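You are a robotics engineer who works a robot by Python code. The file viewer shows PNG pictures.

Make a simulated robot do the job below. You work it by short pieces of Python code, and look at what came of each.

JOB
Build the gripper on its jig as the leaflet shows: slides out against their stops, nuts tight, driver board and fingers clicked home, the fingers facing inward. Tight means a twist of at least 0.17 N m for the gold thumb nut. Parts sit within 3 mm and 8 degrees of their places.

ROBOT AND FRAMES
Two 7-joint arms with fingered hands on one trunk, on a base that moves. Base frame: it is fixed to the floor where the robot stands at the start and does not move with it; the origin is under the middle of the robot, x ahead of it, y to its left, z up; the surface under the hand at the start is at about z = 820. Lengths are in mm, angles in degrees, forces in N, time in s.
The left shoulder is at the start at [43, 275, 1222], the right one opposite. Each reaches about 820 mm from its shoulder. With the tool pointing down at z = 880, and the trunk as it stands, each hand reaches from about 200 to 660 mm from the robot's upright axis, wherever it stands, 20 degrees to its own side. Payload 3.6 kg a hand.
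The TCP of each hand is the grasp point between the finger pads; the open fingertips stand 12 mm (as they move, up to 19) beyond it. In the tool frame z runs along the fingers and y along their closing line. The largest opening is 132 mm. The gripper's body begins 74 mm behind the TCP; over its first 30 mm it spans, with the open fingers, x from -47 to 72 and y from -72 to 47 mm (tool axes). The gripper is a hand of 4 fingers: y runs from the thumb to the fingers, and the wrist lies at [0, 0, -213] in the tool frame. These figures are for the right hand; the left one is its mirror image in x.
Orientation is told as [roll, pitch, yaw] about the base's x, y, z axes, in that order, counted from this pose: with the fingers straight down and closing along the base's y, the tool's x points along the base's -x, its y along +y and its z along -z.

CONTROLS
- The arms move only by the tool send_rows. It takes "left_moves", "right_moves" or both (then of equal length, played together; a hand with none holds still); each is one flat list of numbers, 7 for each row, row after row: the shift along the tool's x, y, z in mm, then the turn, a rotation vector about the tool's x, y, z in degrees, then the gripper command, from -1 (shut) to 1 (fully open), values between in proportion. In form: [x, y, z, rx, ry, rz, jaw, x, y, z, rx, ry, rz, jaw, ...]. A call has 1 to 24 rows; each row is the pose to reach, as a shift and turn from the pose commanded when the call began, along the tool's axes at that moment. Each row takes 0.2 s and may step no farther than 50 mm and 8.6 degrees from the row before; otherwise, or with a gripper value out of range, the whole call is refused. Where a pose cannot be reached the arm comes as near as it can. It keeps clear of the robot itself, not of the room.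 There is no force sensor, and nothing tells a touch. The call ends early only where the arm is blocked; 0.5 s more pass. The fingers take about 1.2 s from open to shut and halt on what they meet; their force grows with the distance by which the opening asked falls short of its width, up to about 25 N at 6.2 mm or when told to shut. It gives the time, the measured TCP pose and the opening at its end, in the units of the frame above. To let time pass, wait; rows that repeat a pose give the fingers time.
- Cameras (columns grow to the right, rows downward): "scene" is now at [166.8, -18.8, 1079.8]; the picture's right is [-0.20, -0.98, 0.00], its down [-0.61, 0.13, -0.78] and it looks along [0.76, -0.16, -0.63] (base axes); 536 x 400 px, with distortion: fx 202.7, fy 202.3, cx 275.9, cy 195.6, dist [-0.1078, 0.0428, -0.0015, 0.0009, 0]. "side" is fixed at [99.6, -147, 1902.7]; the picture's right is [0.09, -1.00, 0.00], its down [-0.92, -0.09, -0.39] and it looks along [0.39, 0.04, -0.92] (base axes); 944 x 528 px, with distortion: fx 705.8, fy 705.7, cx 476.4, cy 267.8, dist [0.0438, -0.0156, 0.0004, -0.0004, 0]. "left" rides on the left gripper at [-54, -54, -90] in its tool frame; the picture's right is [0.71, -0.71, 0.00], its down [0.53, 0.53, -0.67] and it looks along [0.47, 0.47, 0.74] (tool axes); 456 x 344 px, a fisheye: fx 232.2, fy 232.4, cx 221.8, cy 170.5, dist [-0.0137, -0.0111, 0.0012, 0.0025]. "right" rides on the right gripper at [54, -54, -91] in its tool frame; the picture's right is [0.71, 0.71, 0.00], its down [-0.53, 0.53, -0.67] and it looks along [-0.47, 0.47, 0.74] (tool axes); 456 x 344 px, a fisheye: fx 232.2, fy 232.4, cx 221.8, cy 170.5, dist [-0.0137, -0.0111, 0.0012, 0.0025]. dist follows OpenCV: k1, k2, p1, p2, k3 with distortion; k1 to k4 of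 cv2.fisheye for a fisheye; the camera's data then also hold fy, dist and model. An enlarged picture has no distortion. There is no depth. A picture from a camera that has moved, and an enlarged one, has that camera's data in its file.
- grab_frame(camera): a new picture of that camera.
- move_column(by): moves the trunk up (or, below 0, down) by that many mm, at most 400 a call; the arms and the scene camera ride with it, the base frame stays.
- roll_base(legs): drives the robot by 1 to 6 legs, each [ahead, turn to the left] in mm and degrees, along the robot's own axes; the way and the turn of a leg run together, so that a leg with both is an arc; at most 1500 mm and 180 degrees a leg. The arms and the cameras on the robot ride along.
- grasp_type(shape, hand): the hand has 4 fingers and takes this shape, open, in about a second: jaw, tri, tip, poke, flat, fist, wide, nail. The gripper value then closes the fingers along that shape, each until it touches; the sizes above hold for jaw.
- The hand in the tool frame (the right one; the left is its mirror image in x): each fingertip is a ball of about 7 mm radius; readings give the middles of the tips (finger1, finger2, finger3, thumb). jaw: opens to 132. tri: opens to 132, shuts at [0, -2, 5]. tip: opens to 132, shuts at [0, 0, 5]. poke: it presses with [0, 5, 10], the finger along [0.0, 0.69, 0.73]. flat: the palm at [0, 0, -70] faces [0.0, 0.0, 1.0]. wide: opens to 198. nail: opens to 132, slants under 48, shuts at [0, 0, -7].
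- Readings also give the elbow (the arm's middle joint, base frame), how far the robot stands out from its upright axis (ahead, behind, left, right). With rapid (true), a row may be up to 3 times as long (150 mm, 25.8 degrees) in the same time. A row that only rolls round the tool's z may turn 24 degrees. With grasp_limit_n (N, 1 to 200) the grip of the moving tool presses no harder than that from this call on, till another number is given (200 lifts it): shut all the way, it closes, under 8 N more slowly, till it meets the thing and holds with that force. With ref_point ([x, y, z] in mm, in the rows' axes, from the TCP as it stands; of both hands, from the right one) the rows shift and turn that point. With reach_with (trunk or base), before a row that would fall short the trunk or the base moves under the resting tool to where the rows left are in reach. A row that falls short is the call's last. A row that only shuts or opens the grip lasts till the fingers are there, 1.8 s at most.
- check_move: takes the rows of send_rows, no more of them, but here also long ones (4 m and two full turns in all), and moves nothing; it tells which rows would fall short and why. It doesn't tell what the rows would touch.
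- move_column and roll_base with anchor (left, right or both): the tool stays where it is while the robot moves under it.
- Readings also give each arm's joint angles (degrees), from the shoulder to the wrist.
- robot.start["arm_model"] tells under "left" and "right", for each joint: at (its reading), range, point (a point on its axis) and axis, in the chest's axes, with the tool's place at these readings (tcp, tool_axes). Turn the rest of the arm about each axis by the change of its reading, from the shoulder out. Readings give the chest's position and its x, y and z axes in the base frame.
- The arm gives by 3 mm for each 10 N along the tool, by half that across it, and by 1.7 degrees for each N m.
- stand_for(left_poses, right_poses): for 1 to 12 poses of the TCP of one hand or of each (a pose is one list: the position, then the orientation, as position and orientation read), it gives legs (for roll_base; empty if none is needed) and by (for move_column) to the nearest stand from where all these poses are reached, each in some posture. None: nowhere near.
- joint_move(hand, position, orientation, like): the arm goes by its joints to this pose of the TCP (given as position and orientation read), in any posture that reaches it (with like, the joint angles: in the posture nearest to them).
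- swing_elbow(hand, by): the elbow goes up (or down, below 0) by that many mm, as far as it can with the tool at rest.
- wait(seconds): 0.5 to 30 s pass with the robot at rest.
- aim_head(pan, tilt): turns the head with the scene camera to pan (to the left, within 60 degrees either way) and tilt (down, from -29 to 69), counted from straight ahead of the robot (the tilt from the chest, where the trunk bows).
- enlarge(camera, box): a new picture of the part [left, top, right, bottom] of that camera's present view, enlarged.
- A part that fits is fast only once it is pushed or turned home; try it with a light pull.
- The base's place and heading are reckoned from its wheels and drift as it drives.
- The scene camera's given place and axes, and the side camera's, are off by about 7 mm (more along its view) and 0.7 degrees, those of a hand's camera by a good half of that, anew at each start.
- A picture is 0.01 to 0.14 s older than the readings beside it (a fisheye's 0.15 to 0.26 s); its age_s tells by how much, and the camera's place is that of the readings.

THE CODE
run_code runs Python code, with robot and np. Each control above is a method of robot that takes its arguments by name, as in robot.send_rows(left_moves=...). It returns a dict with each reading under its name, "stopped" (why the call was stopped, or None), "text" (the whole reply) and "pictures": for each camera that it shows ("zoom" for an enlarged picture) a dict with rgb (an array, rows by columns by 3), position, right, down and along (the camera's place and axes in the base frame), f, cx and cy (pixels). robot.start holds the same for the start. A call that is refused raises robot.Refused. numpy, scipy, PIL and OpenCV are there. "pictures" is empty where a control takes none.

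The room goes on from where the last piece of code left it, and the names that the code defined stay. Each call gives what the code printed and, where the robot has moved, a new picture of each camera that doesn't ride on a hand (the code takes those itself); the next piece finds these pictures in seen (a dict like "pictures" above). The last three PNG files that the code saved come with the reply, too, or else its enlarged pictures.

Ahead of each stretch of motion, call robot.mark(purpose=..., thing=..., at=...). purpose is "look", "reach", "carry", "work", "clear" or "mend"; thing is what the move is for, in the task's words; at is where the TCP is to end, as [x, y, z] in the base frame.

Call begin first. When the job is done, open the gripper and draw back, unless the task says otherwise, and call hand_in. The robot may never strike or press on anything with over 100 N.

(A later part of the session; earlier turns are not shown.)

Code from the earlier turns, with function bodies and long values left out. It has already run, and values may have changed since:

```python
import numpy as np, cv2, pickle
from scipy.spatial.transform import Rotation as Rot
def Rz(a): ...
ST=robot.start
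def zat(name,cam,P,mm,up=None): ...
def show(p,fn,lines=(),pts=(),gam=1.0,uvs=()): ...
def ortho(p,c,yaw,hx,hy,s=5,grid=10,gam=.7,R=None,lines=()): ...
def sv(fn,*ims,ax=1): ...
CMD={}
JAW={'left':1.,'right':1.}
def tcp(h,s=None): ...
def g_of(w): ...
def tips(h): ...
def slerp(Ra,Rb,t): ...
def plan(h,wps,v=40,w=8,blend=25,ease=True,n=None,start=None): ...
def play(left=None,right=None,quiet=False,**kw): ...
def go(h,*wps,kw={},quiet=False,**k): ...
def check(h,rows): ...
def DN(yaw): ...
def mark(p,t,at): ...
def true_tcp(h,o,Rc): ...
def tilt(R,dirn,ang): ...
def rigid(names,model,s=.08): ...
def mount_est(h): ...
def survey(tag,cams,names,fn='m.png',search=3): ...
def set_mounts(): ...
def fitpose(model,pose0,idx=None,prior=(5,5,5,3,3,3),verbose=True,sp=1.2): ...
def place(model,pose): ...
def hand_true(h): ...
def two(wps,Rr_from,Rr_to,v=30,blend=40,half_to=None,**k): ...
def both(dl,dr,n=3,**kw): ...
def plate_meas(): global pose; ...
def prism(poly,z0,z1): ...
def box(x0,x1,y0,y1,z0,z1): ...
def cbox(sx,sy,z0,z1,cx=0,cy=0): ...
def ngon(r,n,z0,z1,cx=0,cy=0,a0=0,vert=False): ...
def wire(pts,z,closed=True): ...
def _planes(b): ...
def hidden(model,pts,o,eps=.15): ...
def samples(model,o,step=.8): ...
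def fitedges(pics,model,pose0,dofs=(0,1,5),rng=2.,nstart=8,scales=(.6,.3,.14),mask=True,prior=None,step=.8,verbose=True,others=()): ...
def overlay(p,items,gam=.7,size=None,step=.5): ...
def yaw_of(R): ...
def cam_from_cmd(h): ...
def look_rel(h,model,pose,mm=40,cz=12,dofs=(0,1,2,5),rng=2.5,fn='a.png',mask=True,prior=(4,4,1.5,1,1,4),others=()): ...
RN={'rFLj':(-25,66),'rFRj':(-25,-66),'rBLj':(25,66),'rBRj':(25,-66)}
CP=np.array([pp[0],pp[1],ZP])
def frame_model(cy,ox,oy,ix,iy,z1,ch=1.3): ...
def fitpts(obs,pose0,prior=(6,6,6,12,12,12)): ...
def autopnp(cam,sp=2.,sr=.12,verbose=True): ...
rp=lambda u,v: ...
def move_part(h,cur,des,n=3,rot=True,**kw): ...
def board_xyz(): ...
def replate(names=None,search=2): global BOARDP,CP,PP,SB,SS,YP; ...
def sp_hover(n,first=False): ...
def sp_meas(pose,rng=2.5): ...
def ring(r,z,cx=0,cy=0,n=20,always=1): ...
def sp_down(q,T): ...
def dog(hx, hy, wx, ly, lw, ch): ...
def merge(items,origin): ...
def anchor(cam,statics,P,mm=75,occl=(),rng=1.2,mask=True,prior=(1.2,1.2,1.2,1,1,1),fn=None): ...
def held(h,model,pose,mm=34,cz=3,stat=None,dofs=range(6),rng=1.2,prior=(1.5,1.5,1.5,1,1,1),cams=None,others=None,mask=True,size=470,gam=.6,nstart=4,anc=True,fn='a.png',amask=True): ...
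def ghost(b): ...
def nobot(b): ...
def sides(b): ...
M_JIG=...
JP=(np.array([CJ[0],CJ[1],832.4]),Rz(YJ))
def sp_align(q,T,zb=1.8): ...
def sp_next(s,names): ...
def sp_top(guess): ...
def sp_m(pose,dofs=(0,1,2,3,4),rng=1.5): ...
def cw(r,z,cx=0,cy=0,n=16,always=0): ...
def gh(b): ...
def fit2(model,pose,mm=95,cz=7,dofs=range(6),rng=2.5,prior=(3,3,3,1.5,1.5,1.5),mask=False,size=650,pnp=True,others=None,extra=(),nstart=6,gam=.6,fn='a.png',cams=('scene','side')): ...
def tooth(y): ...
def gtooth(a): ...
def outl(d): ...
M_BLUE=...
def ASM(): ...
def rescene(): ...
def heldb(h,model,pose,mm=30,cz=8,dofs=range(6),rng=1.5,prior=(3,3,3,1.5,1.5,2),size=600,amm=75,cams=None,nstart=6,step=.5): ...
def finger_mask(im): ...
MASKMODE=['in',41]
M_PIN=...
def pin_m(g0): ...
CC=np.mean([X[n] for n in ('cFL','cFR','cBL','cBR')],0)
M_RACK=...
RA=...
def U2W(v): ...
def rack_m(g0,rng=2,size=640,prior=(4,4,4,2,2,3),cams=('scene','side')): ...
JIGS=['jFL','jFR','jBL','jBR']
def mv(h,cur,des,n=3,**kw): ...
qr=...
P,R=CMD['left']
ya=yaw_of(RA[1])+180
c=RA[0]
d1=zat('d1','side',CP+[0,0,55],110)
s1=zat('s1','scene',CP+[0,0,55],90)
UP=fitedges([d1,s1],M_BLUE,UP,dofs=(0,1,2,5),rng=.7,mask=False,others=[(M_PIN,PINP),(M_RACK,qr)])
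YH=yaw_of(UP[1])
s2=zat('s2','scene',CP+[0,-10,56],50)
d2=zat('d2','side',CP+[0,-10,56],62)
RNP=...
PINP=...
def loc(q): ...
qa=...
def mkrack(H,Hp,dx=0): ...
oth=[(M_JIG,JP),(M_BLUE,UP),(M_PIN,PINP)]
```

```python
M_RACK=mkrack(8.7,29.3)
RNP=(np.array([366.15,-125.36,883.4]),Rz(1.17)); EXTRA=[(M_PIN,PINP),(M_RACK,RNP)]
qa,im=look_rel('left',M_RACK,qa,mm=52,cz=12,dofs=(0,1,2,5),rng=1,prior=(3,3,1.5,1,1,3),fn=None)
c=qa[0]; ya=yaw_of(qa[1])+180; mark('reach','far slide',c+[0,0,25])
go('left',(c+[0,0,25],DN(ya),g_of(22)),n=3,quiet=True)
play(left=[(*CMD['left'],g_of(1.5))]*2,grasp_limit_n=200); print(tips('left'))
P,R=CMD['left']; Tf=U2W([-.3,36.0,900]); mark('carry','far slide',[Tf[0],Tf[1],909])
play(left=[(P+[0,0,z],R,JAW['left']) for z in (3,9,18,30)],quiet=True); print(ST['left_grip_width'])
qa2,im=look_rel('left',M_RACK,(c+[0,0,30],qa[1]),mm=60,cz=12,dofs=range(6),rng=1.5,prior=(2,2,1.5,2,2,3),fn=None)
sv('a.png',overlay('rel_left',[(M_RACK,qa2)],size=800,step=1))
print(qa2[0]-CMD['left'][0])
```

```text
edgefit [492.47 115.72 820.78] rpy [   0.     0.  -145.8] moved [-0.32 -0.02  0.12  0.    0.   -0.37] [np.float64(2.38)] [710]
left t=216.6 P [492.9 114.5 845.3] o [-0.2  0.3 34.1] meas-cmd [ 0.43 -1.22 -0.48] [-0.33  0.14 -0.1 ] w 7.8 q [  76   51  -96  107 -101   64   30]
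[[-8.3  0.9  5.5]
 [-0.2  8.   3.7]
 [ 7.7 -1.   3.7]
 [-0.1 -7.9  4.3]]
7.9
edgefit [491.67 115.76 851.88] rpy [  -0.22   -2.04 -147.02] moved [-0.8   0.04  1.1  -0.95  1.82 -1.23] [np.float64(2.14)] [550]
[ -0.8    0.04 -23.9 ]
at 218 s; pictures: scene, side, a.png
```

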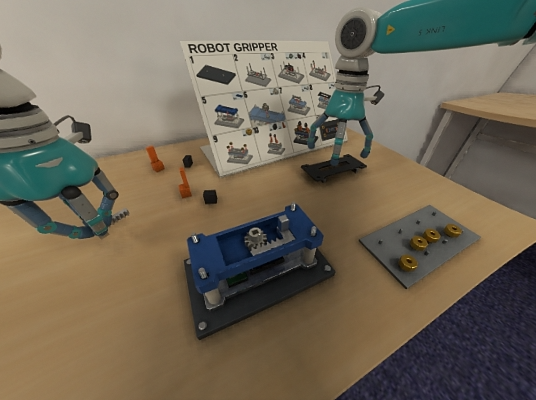

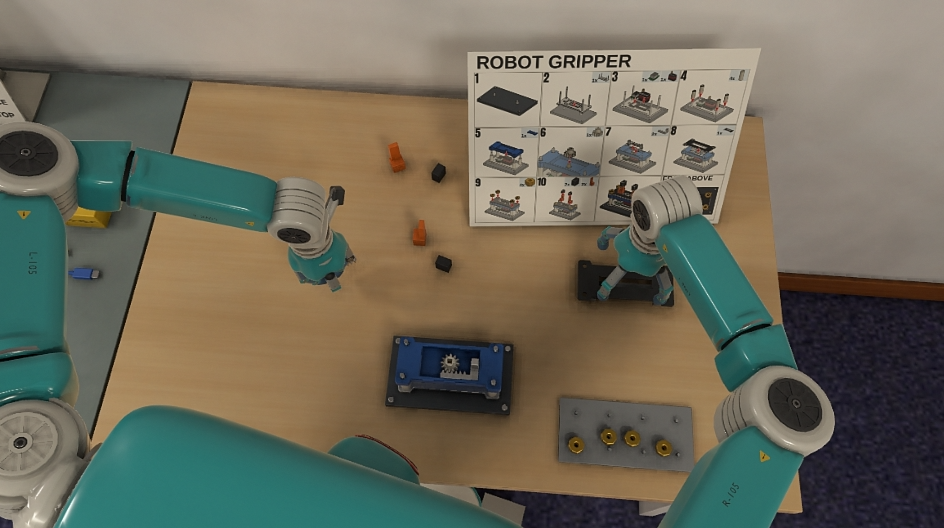

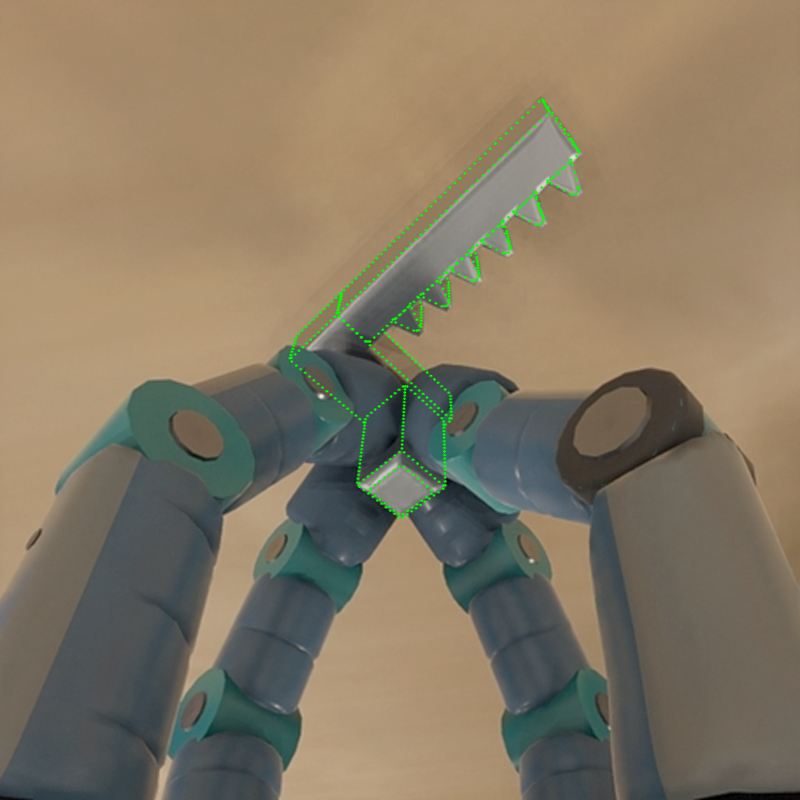

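```python
P,R=CMD['left']; Rd=Rz(YH+180); cur=slerp(Rz(yaw_of(qa2[1])),qa2[1],.7); Q=Rd@cur.T; Rn=Q@R; off=Q@np.array([-.5,0,-24.6]); Pn=U2W([.3,36,899.5])-off
go('left',([470,85,940],slerp(R,Rn,.25)),([Pn[0]+5,Pn[1]+5,946],Rn),(Pn,Rn),v=38,blend=25)
MASKMODE[:]=['in',31]
def rack_h(g0,rng=2,size=600,prior=(3,3,3,1.5,1.5,2),h='left'):
    rescene(); c=g0[0]+g0[1]@[-10,18,8]
    survey('s',[h],JIGS+list(RN),search=4,fn=None); autopnp(h)
    anchor(h,ASM(),np.r_[UP[0][:2],890],mm=70,occl=[(M_RACK,g0)],mask=False,rng=1.2,prior=(1.2,1.2,1.2,1,1,1))
    Ps=[zat('k_'+k,k,c,44) for k in ('scene',h)]
    q=fitedges(Ps,M_RACK,g0,dofs=range(6),rng=rng,prior=prior,others=ASM(),step=.6,nstart=10)
    ims=[overlay(p,[(M_RACK,q),(merge(ASM(),CP),(CP,np.eye(3)))],gam=.6,size=size,step=.6) for p in Ps]
    sv('a.png',*ims); print('local',*loc(q)); return q
qr=rack_h((tcp('left')[0]+off,Rd),rng=2.5)
```

```text
left t=220.1 P [362.6 -55.4 923.4] o [-0.2 -1.3  2.5] meas-cmd [-1.78 -2.37 -0.7 ] [-0.02  0.13 -0.12] w 7.9 q [ 91  24 -90 111 -96  74  30]
pnp scene dp [-0.09  0.1  -0.01 -0.   -0.01  0.01] +- [0.2  0.2  0.19] used {'jFL': 0.3, 'jFR': 0.5, 'rFLj': 0.7, 'rFRj': 0.5, 'rBRj': 0.3}
pnp left dp [-0.83  0.17  2.51 -0.11 -0.04 -0.23] +- [0.36 0.39 0.21] used {'jBL': 0.7, 'rFRj': 0.7}
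   true tcp [362.9  -53.55 926.17] -cmd [-1.48 -0.52  2.06]
anchor left shift [-0.58 -0.18 -1.09] ('true-cmd', array([-2.06, -0.7 ,  0.97]))
edgefit [362.33 -54.42 898.55] rpy [   1.62    0.91 -177.87] moved [-0.46  0.77 -0.25 -1.59 -0.96  0.73] [np.float64(1.9), np.float64(2.55)] [1106, 861]
local [ -1.98  34.46 898.55] [   1.62    0.91 -179.26]
at 220 s; pictures: scene, side, a.png
```

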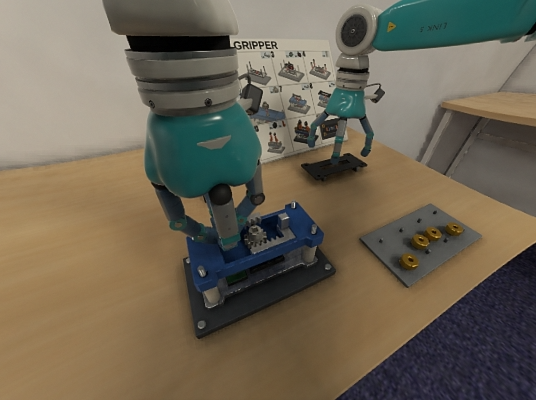

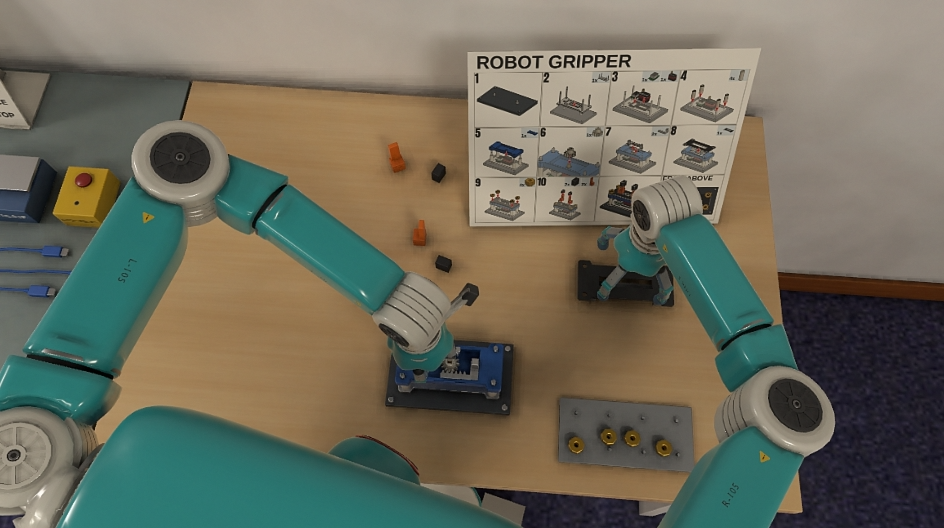

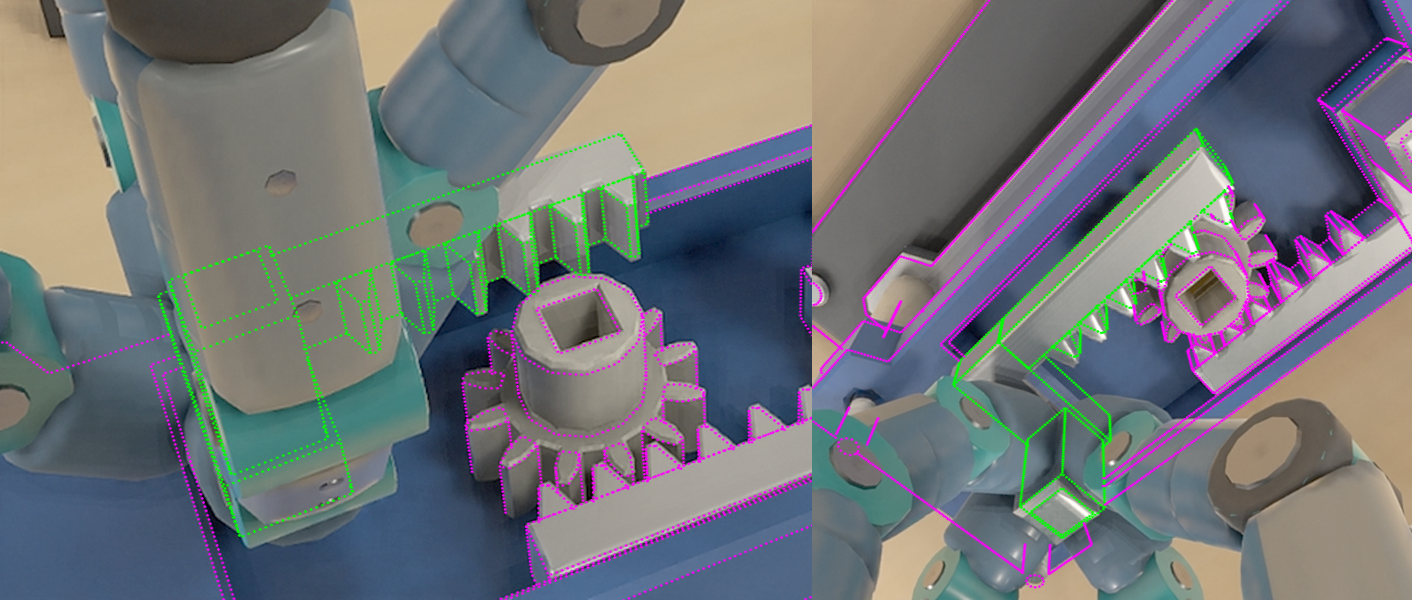

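```python
qr=rack_h(qr,rng=1)
cur=(qr[0],slerp(Rd,qr[1],.6)); des=(U2W([-.1,36.0,895.0]),Rd)
mv('left',cur,des,n=3)
qr=rack_h(des,rng=1.5)
```

```text
pnp scene dp [-0.04  0.07 -0.04  0.01  0.01  0.01] +- [0.19 0.2  0.19] used {'jFL': 0.7, 'jFR': 0.8, 'jBR': 1.5, 'rFLj': 0.9, 'rFRj': 0.8, 'rBRj': 0.2}
pnp left dp [-0.81  0.17  2.51 -0.11 -0.04 -0.23] +- [0.36 0.39 0.21] used {'jBL': 0.7, 'rFRj': 0.7}
   true tcp [362.91 -53.55 926.16] -cmd [-1.47 -0.52  2.06]
anchor left shift [-0.57 -0.17 -1.06] ('true-cmd', array([-2.05, -0.68,  1.  ]))
edgefit [362.24 -54.38 898.22] rpy [   2.06    1.13 -177.71] moved [-0.08  0.04 -0.33 -0.43 -0.23  0.15] [np.float64(1.88), np.float64(2.66)] [1101, 873]
local [ -2.06  34.5  898.22] [   2.06    1.13 -179.1 ]
left t=221.2 P [366.4 -51.4 921.8] o [ 1.1 -0.6  1.9] meas-cmd [-0.21  0.63  0.95] [ 0.04  0.16 -0.17] w 7.9 q [ 90  24 -90 110 -94  75  28]
pnp scene dp [-0.14  0.14  0.02 -0.01 -0.01  0.  ] +- [0.2  0.2  0.19] used {'jFL': 0.4, 'jFR': 0.5, 'rFLj': 0.8, 'rFRj': 0.4, 'rBRj': 0.3}
pnp left dp [-1.3  -0.45  0.3  -0.19 -0.05 -0.32] +- [0.24 0.33 0.18] used {'jBL': 1.8, 'rFLj': 1.0, 'rFRj': 0.8}
   true tcp [365.67 -52.23 920.55] -cmd [-0.94 -0.2  -0.3 ]
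anchor left shift [0.26 0.35 0.05] ('true-cmd', array([-0.68,  0.15, -0.25]))
edgefit [365.96 -50.94 895.97] rpy [  -0.72   -0.63 -178.81] moved [ 1.78  1.9   0.97  0.71  0.64 -0.2 ] [np.float64(1.93), np.float64(2.85)] [1007, 870]
local [  1.73  37.85 895.97] [ -0.72  -0.63 179.8 ]
at 221 s; pictures: scene, side, a.png
```

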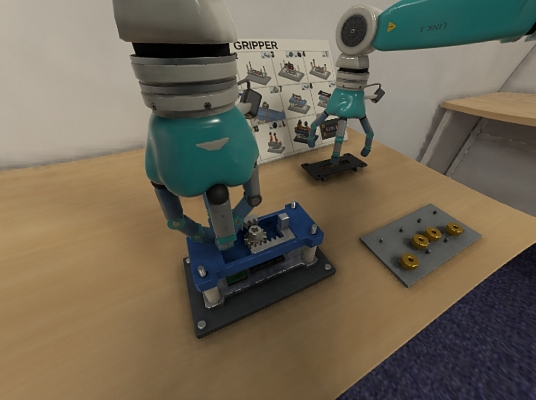

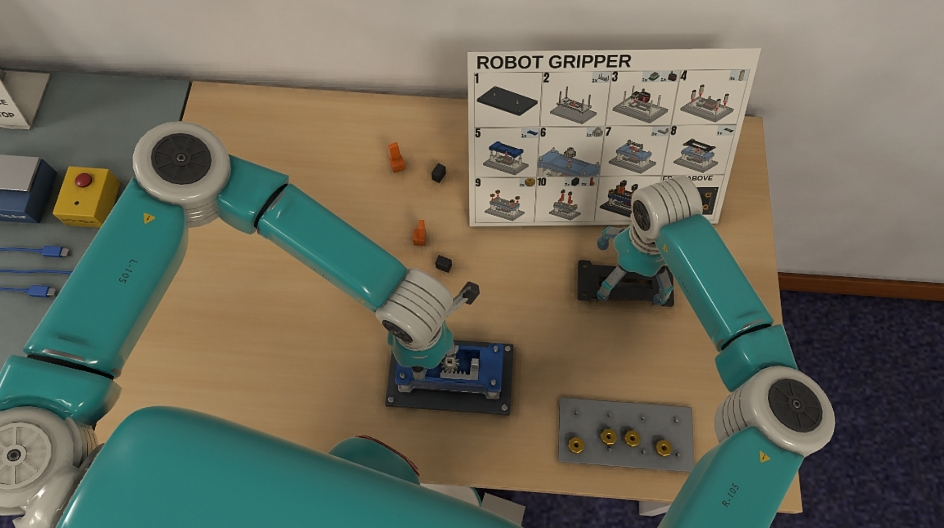

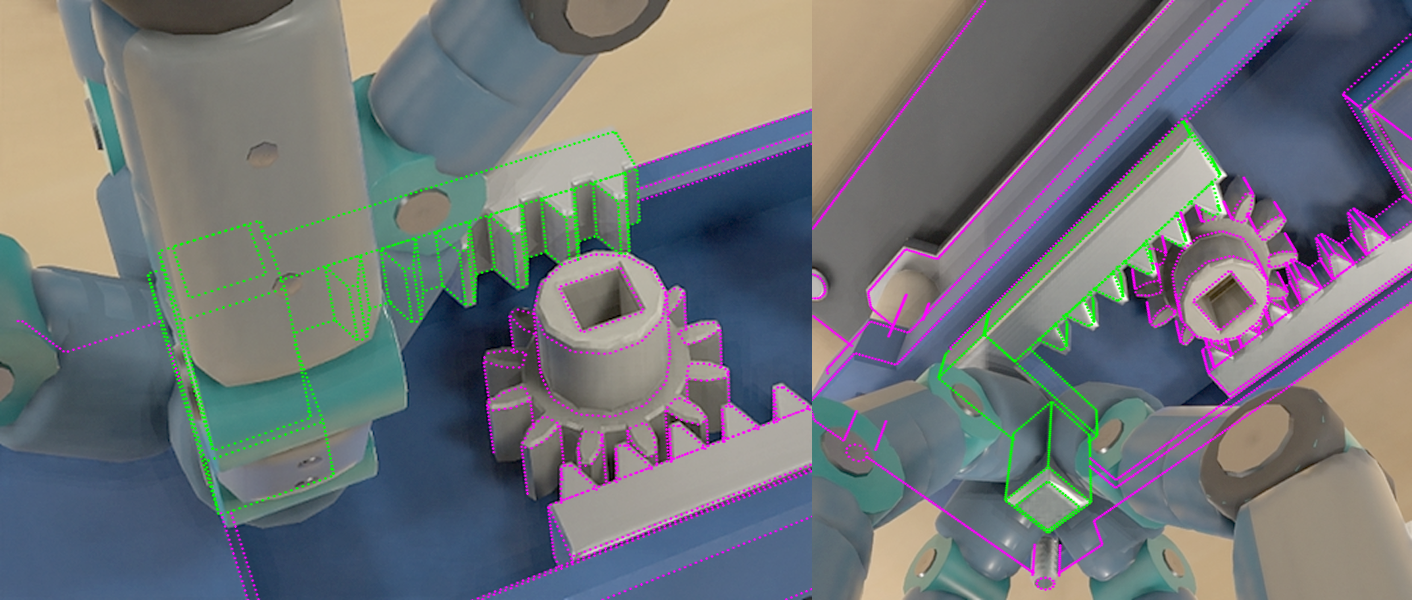

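```python
P,R=CMD['left']; e=UP[1]@[-1.65,-1.55,0]
go('left',(P+e-[0,0,1.3],R),n=2)
qr=rack_h((U2W([0,36.2,894.6]),Rd),rng=1.2)
l=loc(qr)[0]
if abs(l[0]+.05)<.8 and abs(l[1]-36.1)<.8:
    P,R=CMD['left']; e=UP[1]@np.array([-.05-l[0],36.1-l[1],0])*.7
    play(left=[(P+e-[0,0,z],R,JAW['left']) for z in (.6,2,3.7,5.5)])
    qr=rack_h((U2W([0,36.2,l[2]-5.3]),Rd),rng=1.2)
```

```text
left t=221.8 P [365.6 -54.  917.9] o [ 1.2 -0.8  1.9] meas-cmd [ 0.6  -0.38 -1.65] [ 0.14 -0.04 -0.17] w 7.9 q [ 90  23 -90 109 -95  75  28]
pnp scene dp [-0.16  0.15  0.02 -0.01 -0.    0.  ] +- [0.2  0.2  0.19] used {'jFL': 0.5, 'jFR': 0.3, 'rFLj': 0.8, 'rFRj': 0.3, 'rBRj': 0.2}
pnp left dp [-0.72  1.8   0.88  0.02  0.01 -0.  ] +- [0.25 0.34 0.23] used {'rFLj': 0.1, 'rFRj': 0.0}
   true tcp [364.64 -52.64 919.42] -cmd [-0.36  0.97 -0.13]
anchor left shift [-0.18 -0.07 -0.62] ('true-cmd', array([-0.54,  0.91, -0.75]))
edgefit [364.55 -52.56 894.15] rpy [   0.73   -0.57 -178.24] moved [ 0.29  0.07 -0.45 -0.74  0.55  0.37] [np.float64(1.23), np.float64(3.07)] [1007, 869]
local [  0.29  36.27 894.15] [   0.73   -0.57 -179.63]
left t=222.9 P [364.4 -53.3 913.3] o [ 1.2 -0.7  2. ] meas-cmd [-0.37  0.44 -0.75] [ 0.14  0.06 -0.07] w 7.8 q [ 90  23 -91 109 -95  74  29]
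pnp scene dp [-0.14  0.18  0.01 -0.   -0.01  0.  ] +- [0.2  0.2  0.19] used {'jFL': 0.5, 'jFR': 0.5, 'rFLj': 0.8, 'rFRj': 0.6, 'rBRj': 0.2}
pnp left dp [ 0.32  0.71  0.76 -0.04  0.   -0.07] +- [0.24 0.33 0.22] used {'rFLj': 0.3, 'rFRj': 0.3}
   true tcp [363.4  -53.29 914.51] -cmd [-1.36  0.45  0.45]
anchor left shift [-0.14 -0.08 -0.61] ('true-cmd', array([-1.51,  0.37, -0.15]))
edgefit [362.77 -53.28 890.2 ] rpy [  -0.17   -2.69 -178.05] moved [-1.49 -0.64  1.35  0.09  2.69  0.55] [np.float64(1.58), np.float64(3.07)] [893, 775]
local [ -1.51  35.59 890.2 ] [  -0.17   -2.69 -179.44]
at 223 s; pictures: scene, side, a.png
```

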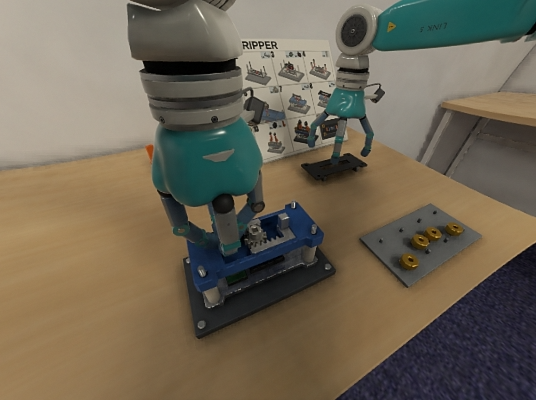

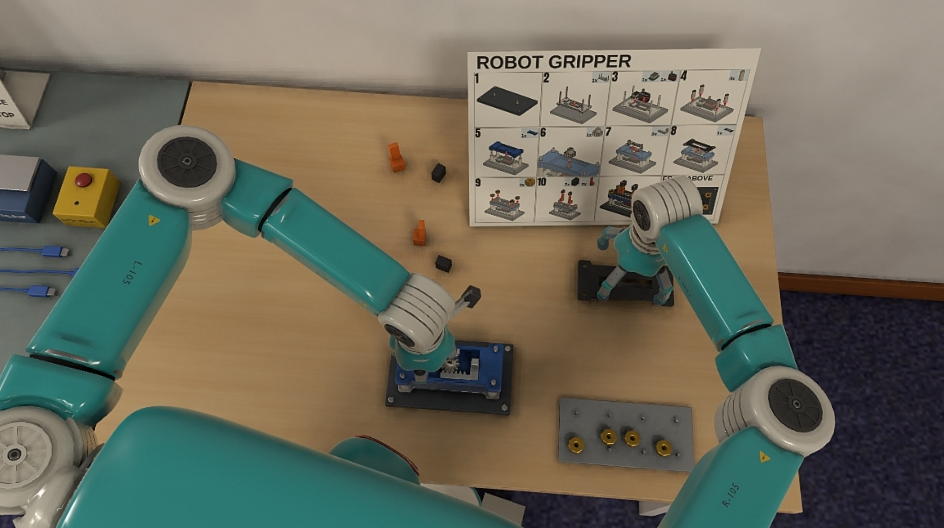

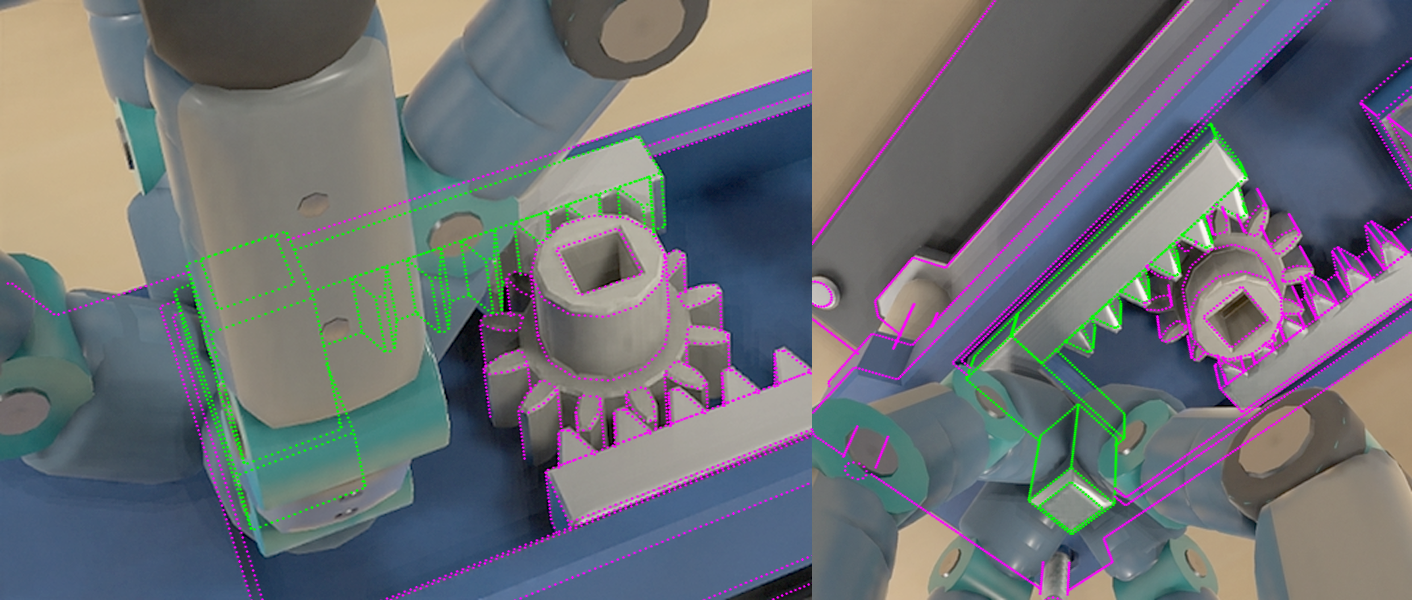

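```python
P,R=CMD['left']; e=UP[1]@np.array([1.0,.9,0])
play(left=[(P+e*k-[0,0,z],R,JAW['left']) for k,z in ((.5,1),(.8,3),(1,5),(1.2,6))])
qr=rack_h((U2W([-.3,36.4,883.8]),Rd),rng=1.2)
```

```text
left t=223.9 P [366.2 -51.9 908.8] o [ 1.2 -0.7  2. ] meas-cmd [0.26 0.73 0.75] [ 0.14  0.06 -0.07] w 8.2 q [ 89  23 -91 109 -96  74  29]
pnp scene dp [-0.14  0.12  0.02 -0.01 -0.01  0.  ] +- [0.2  0.2  0.19] used {'jFL': 0.5, 'jFR': 0.5, 'rFLj': 0.9, 'rFRj': 0.5, 'rBRj': 0.3}
pnp left dp [ 0.11  1.31  0.58  0.01  0.   -0.01] +- [0.23 0.33 0.22] used {'rFLj': 0.0, 'rFRj': 0.0}
   true tcp [364.18 -52.35 908.56] -cmd [-1.76  0.27  0.51]
anchor left shift [-0.24 -0.34 -0.55] ('true-cmd', array([-2.  , -0.06, -0.04]))
edgefit [363.59 -52.62 885.87] rpy [   0.02   -3.08 -178.24] moved [-0.38 -0.18  2.07 -0.1   3.08  0.37] [np.float64(1.56), np.float64(3.09)] [796, 749]
local [ -0.68  36.23 885.87] [   0.02   -3.08 -179.63]
at 224 s; pictures: scene, side, a.png
```

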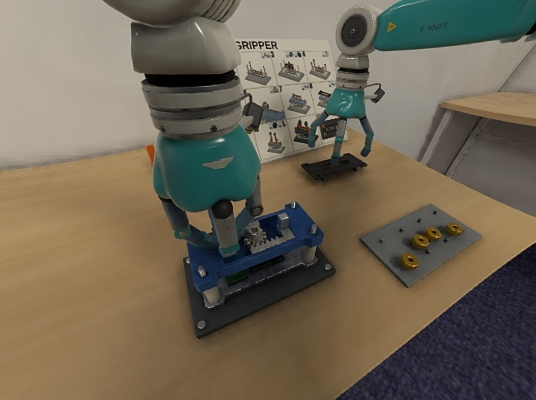

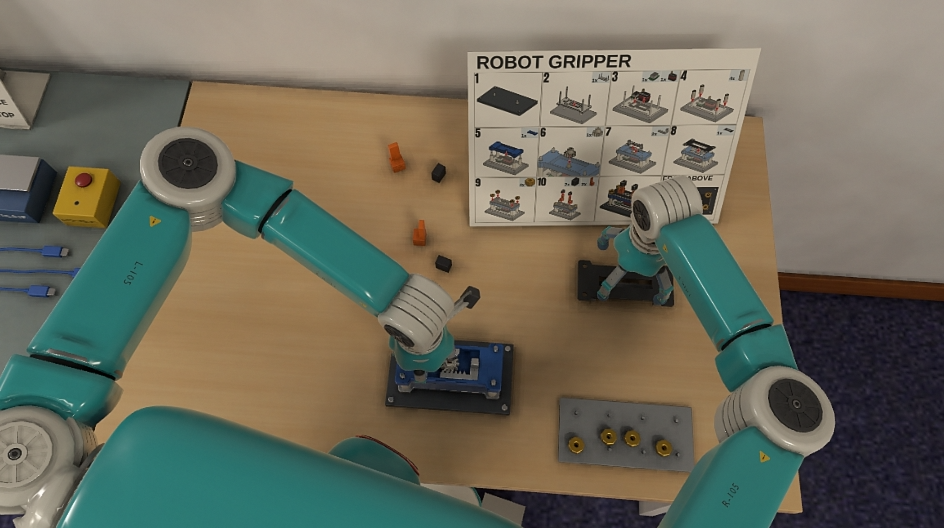

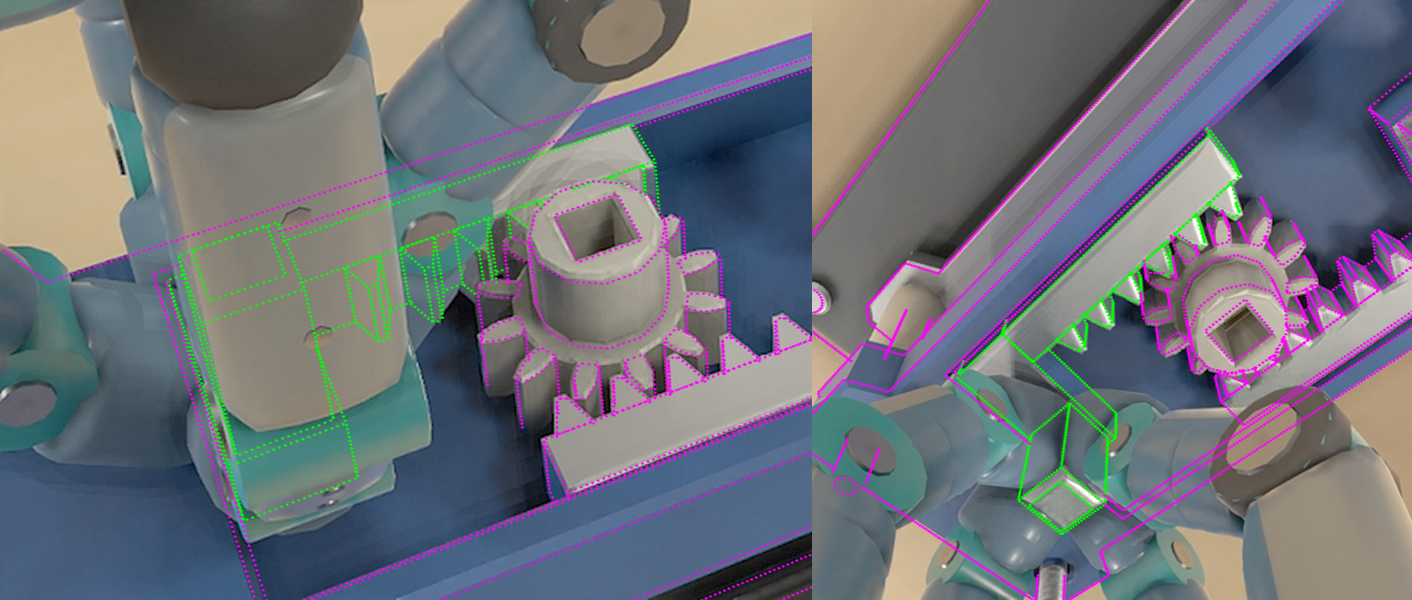

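```python
P,R=CMD['left']; e=UP[1]@np.array([.2,.7,0]); mark('carry','far slide',P+e-[0,0,1.4])
play(left=[(P+e-[0,0,1.4],R,JAW['left'])],quiet=True)
P,R=CMD['left']; mark('clear','far slide',[560,20,945])
play(left=[(P,R,g_of(22))],quiet=True)
rows=plan('left',[(P+[0,0,42],DN(2),g_of(28)),([565,10,948],DN(10),g_of(50))],v=45,blend=22); check('left',rows)
play(left=rows)
replate()
d1=zat('d1','side',CP+[0,0,55],110); s1=zat('s1','scene',CP+[0,0,55],90)
UP=fitedges([d1,s1],M_BLUE,UP,dofs=(0,1,2,5),rng=.7,mask=False,others=EXTRA+[(M_RACK,qr)]); YH=yaw_of(UP[1])
s2=zat('s2','scene',CP+[0,0,58],58); d2=zat('d2','side',CP+[0,0,56],66)
RFP=fitedges([s2,d2],M_RACK,(U2W([-.3,36.4,883.4]),Rz(YH+180)),dofs=range(6),rng=.8,mask=False,step=.5,prior=(3,3,3,1,1,3),others=ASM())
EXTRA=[(M_PIN,PINP),(M_RACK,RFP)]
RNP=fitedges([s2,d2],M_RACK,RNP,dofs=range(6),rng=.8,mask=False,step=.5,prior=(3,3,3,1,1,3),others=ASM())
EXTRA.append((M_RACK,RNP)); print(loc(RFP),loc(RNP))
sv('a.png',show(s2,None,gam=.7),show(d2,None,gam=.7))
```

```text
left 7 rows: every row is in reach
left t=227.6 P [564.8  11.4 949.9] o [-0.2  0.2  9.9] meas-cmd [-0.2  1.4  1.9] [-0.23  0.16 -0.1 ] w 50.6 q [ 87  37 -87  83 -86  76  -5]
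plate [364.9  -88.31   1.36] was [364.89 -88.2 ] 1.38 res [0.18 0.05 0.23 0.07 0.04 0.06 0.06 0.06]
edgefit [365.19 -88.74 878.5 ] rpy [0.   0.   1.39] moved [0.05 0.08 0.2  0.   0.   0.  ] [np.float64(3.8), np.float64(3.46)] [1444, 1256]
edgefit [364.32 -52.18 883.92] rpy [   0.06    0.29 -178.69] moved [ 0.31  0.18  0.52 -0.05 -0.29 -0.08] [np.float64(3.34), np.float64(3.37)] [1111, 1452]
edgefit [ 366.65 -125.14  884.51] rpy [ 0.29 -3.28  1.54] moved [ 0.5   0.22  1.11  0.37 -3.28  0.38] [np.float64(3.49), np.float64(4.07)] [922, 992]
(array([  0.01,  36.57, 883.92]), array([  0.06,   0.29, 179.92])) (array([  0.57, -36.43, 884.51]), array([ 0.29, -3.28,  0.15]))
at 228 s; pictures: scene, side, m.png, a.png
```

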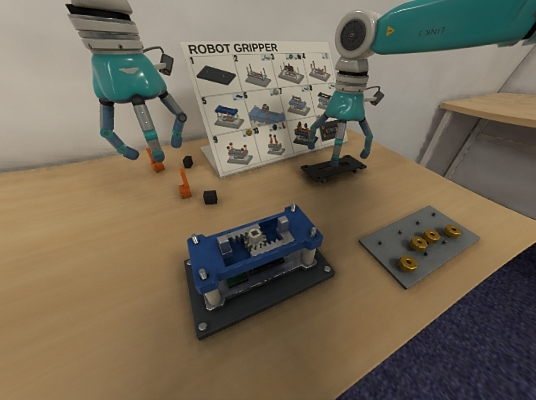

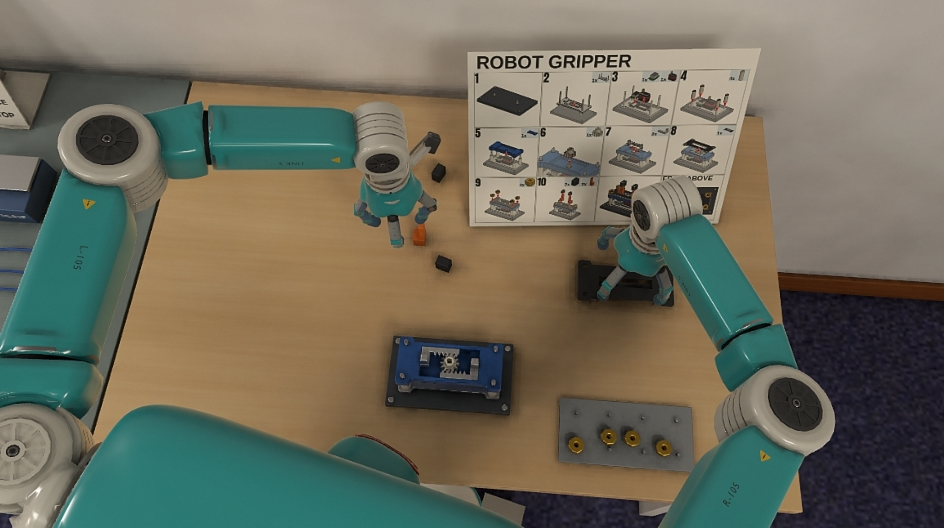

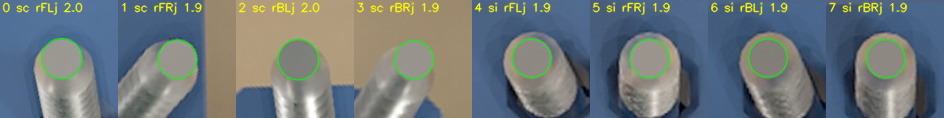

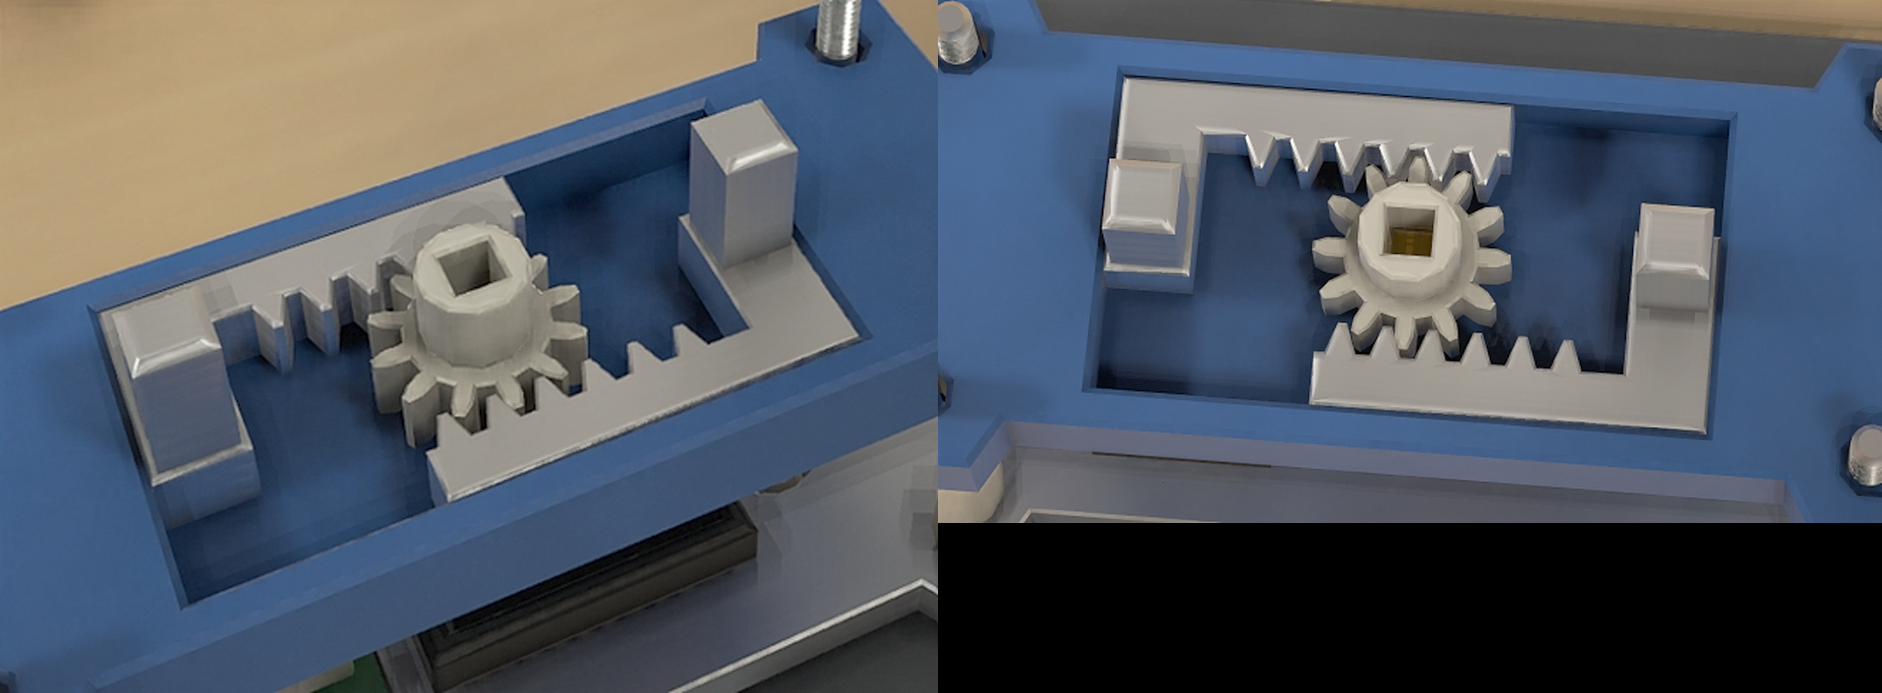

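```python
M_POST=[cbox(10,10,-15,-1.3),wire([(3.7,3.7),(-3.7,3.7),(-3.7,-3.7),(3.7,-3.7)],0)]
POSTS={}; ims=[]
for n,y in (('L',36.5),('R',-36.5)):
    g=U2W([0,y,912.8]); a=zat('ps','scene',g-[0,0,5],20); b=zat('pd','side',g-[0,0,5],30)
    POSTS[n]=fitedges([a,b],M_POST,(g,Rz(YH)),dofs=(0,1,2,5),rng=1,mask=False,step=.3); print(loc(POSTS[n]))
    ims.append(overlay(a,[(M_POST,POSTS[n])],size=400))
sv('b.png',*ims)
cam_from_cmd('right'); c=zat('c1','right',CC,95)
sv('a.png',ortho(c,CC+[-2,0,1.5],1.5,42,85,s=8,gam=.5))
```

```text
edgefit [364.14 -51.03 913.14] rpy [0.   0.   1.22] moved [-0.17  1.22  0.34  0.    0.   -0.17] [np.float64(3.49), np.float64(2.29)] [441, 438]
(array([ -0.14,  37.72, 913.14]), array([ 0.  ,  0.  , -0.17]))
edgefit [ 365.49 -125.41  912.15] rpy [0.   0.   1.37] moved [-0.59 -0.18 -0.65  0.    0.   -0.02] [np.float64(4.05), np.float64(3.88)] [432, 457]
(array([ -0.59, -36.66, 912.15]), array([ 0.  ,  0.  , -0.02]))
at 228 s; pictures: b.png, a.png
```

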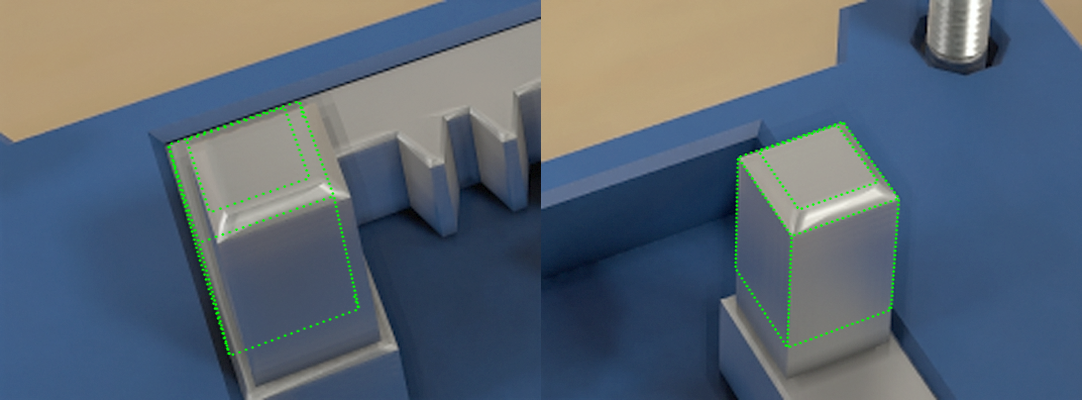

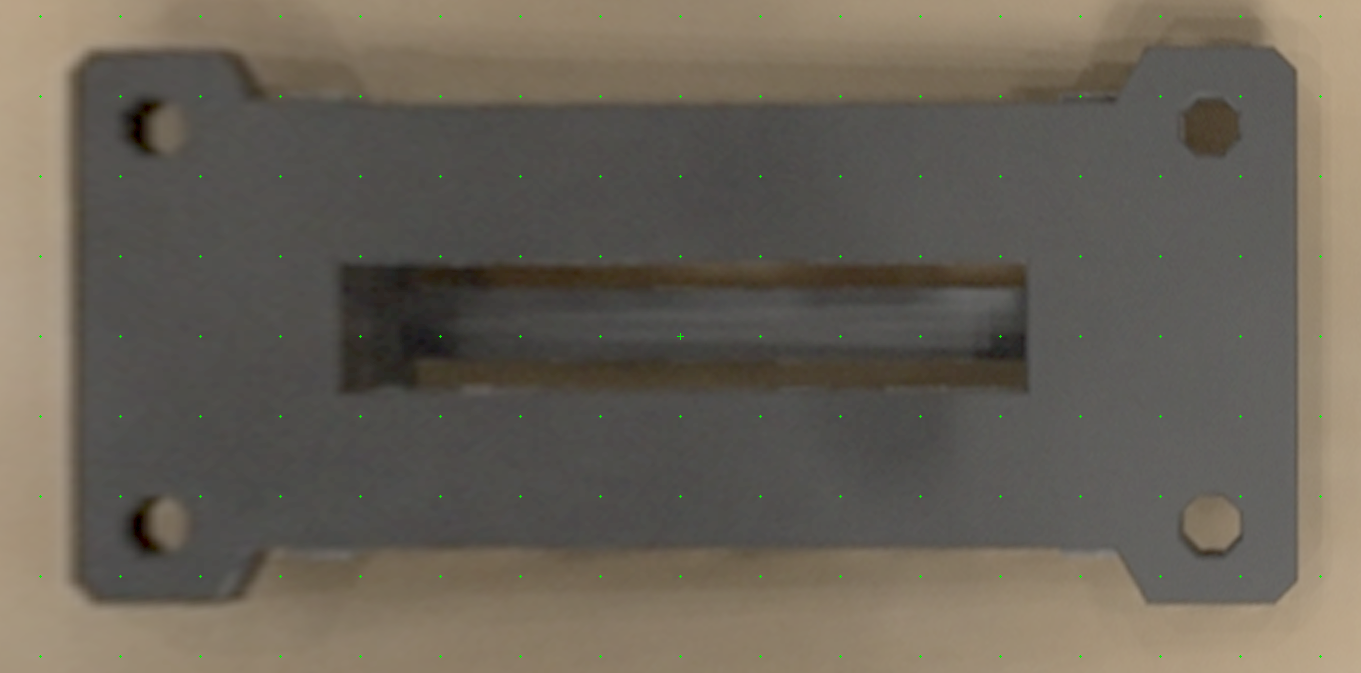

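```python
MASKMODE[0]='all'
M_COV=[gh(box(-34.6,34.6,58.3,74,0,3)),gh(box(-34.6,34.6,-74,-58.3,0,3)),gh(box(-27.7,27.7,43.2,76.7,0,3)),gh(box(-27.7,27.7,-76.7,-43.2,0,3)),gh(box(8.2,27.7,-44,44,0,3)),gh(box(-27.7,-8.2,-44,44,0,3)),
       wire(outl(.15),2.8),wire(outl(.1),.2),wire([(8,43),(-8,43),(-8,-43),(8,-43)],3),wire([(8,43),(-8,43),(-8,-43),(8,-43)],0)]+[wire(np.c_[sx*25+3.9*np.cos(np.radians(22.5+45*np.arange(8))),sy*66+3.9*np.sin(np.radians(22.5+45*np.arange(8)))],3) for sx in(1,-1) for sy in (1,-1)]
qc,im=look_rel('right',M_COV,(CC+[-.7,-.4,-2],Rz(1.5)),mm=95,cz=2,dofs=(0,1,2,5),rng=2,fn=None)
c=qc[0]; yc=yaw_of(qc[1]); mark('reach','cover',c+[0,0,4])
go('right',(c+[0,0,20],DN(yc+45),g_of(98)),n=3,quiet=True)
qc,im2=look_rel('right',M_COV,qc,mm=95,cz=2,dofs=(0,1,2,5),rng=2,fn=None)
c=qc[0]; yc=yaw_of(qc[1])
go('right',(c+[0,0,4],DN(yc+45),g_of(92)),n=3)
qc,im3=look_rel('right',M_COV,qc,mm=95,cz=2,dofs=(0,1,2,5),rng=2,fn=None); print(qc[0]-CMD['right'][0], tips('right'))
s=zat('c2','scene',CC,90); sv('a.png',im,im2,im3); sv('b.png',show(s,None,gam=.6))
```

```text
edgefit [ 541.46 -353.74  833.89] rpy [0.   0.   1.59] moved [-0.07  0.13  0.56  0.    0.    0.09] [np.float64(2.87)] [1285]
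edgefit [ 541.12 -353.49  832.65] rpy [0.   0.   1.43] moved [-0.35  0.25 -1.24  0.    0.   -0.17] [np.float64(2.8)] [1152]
right t=229.7 P [ 543.8 -353.7  836.4] o [ 0.  -0.1 46.4] meas-cmd [ 2.68 -0.21 -0.25] [ 0.07 -0.07 -0.03] w 88.3 q [  63   36  -66   62 -106   79   68]
edgefit [ 540.17 -353.25  832.29] rpy [0.   0.   1.55] moved [-0.94  0.25 -0.36  0.    0.    0.12] [np.float64(2.92)] [1262]
[-0.94  0.25 -4.36] [[ 49.8  -0.1   5.8]
 [ -0.2  48.9   6.1]
 [-48.5   0.    6.1]
 [  0.3 -51.3   4.5]]
at 230 s; pictures: scene, side, a.png, b.png
```

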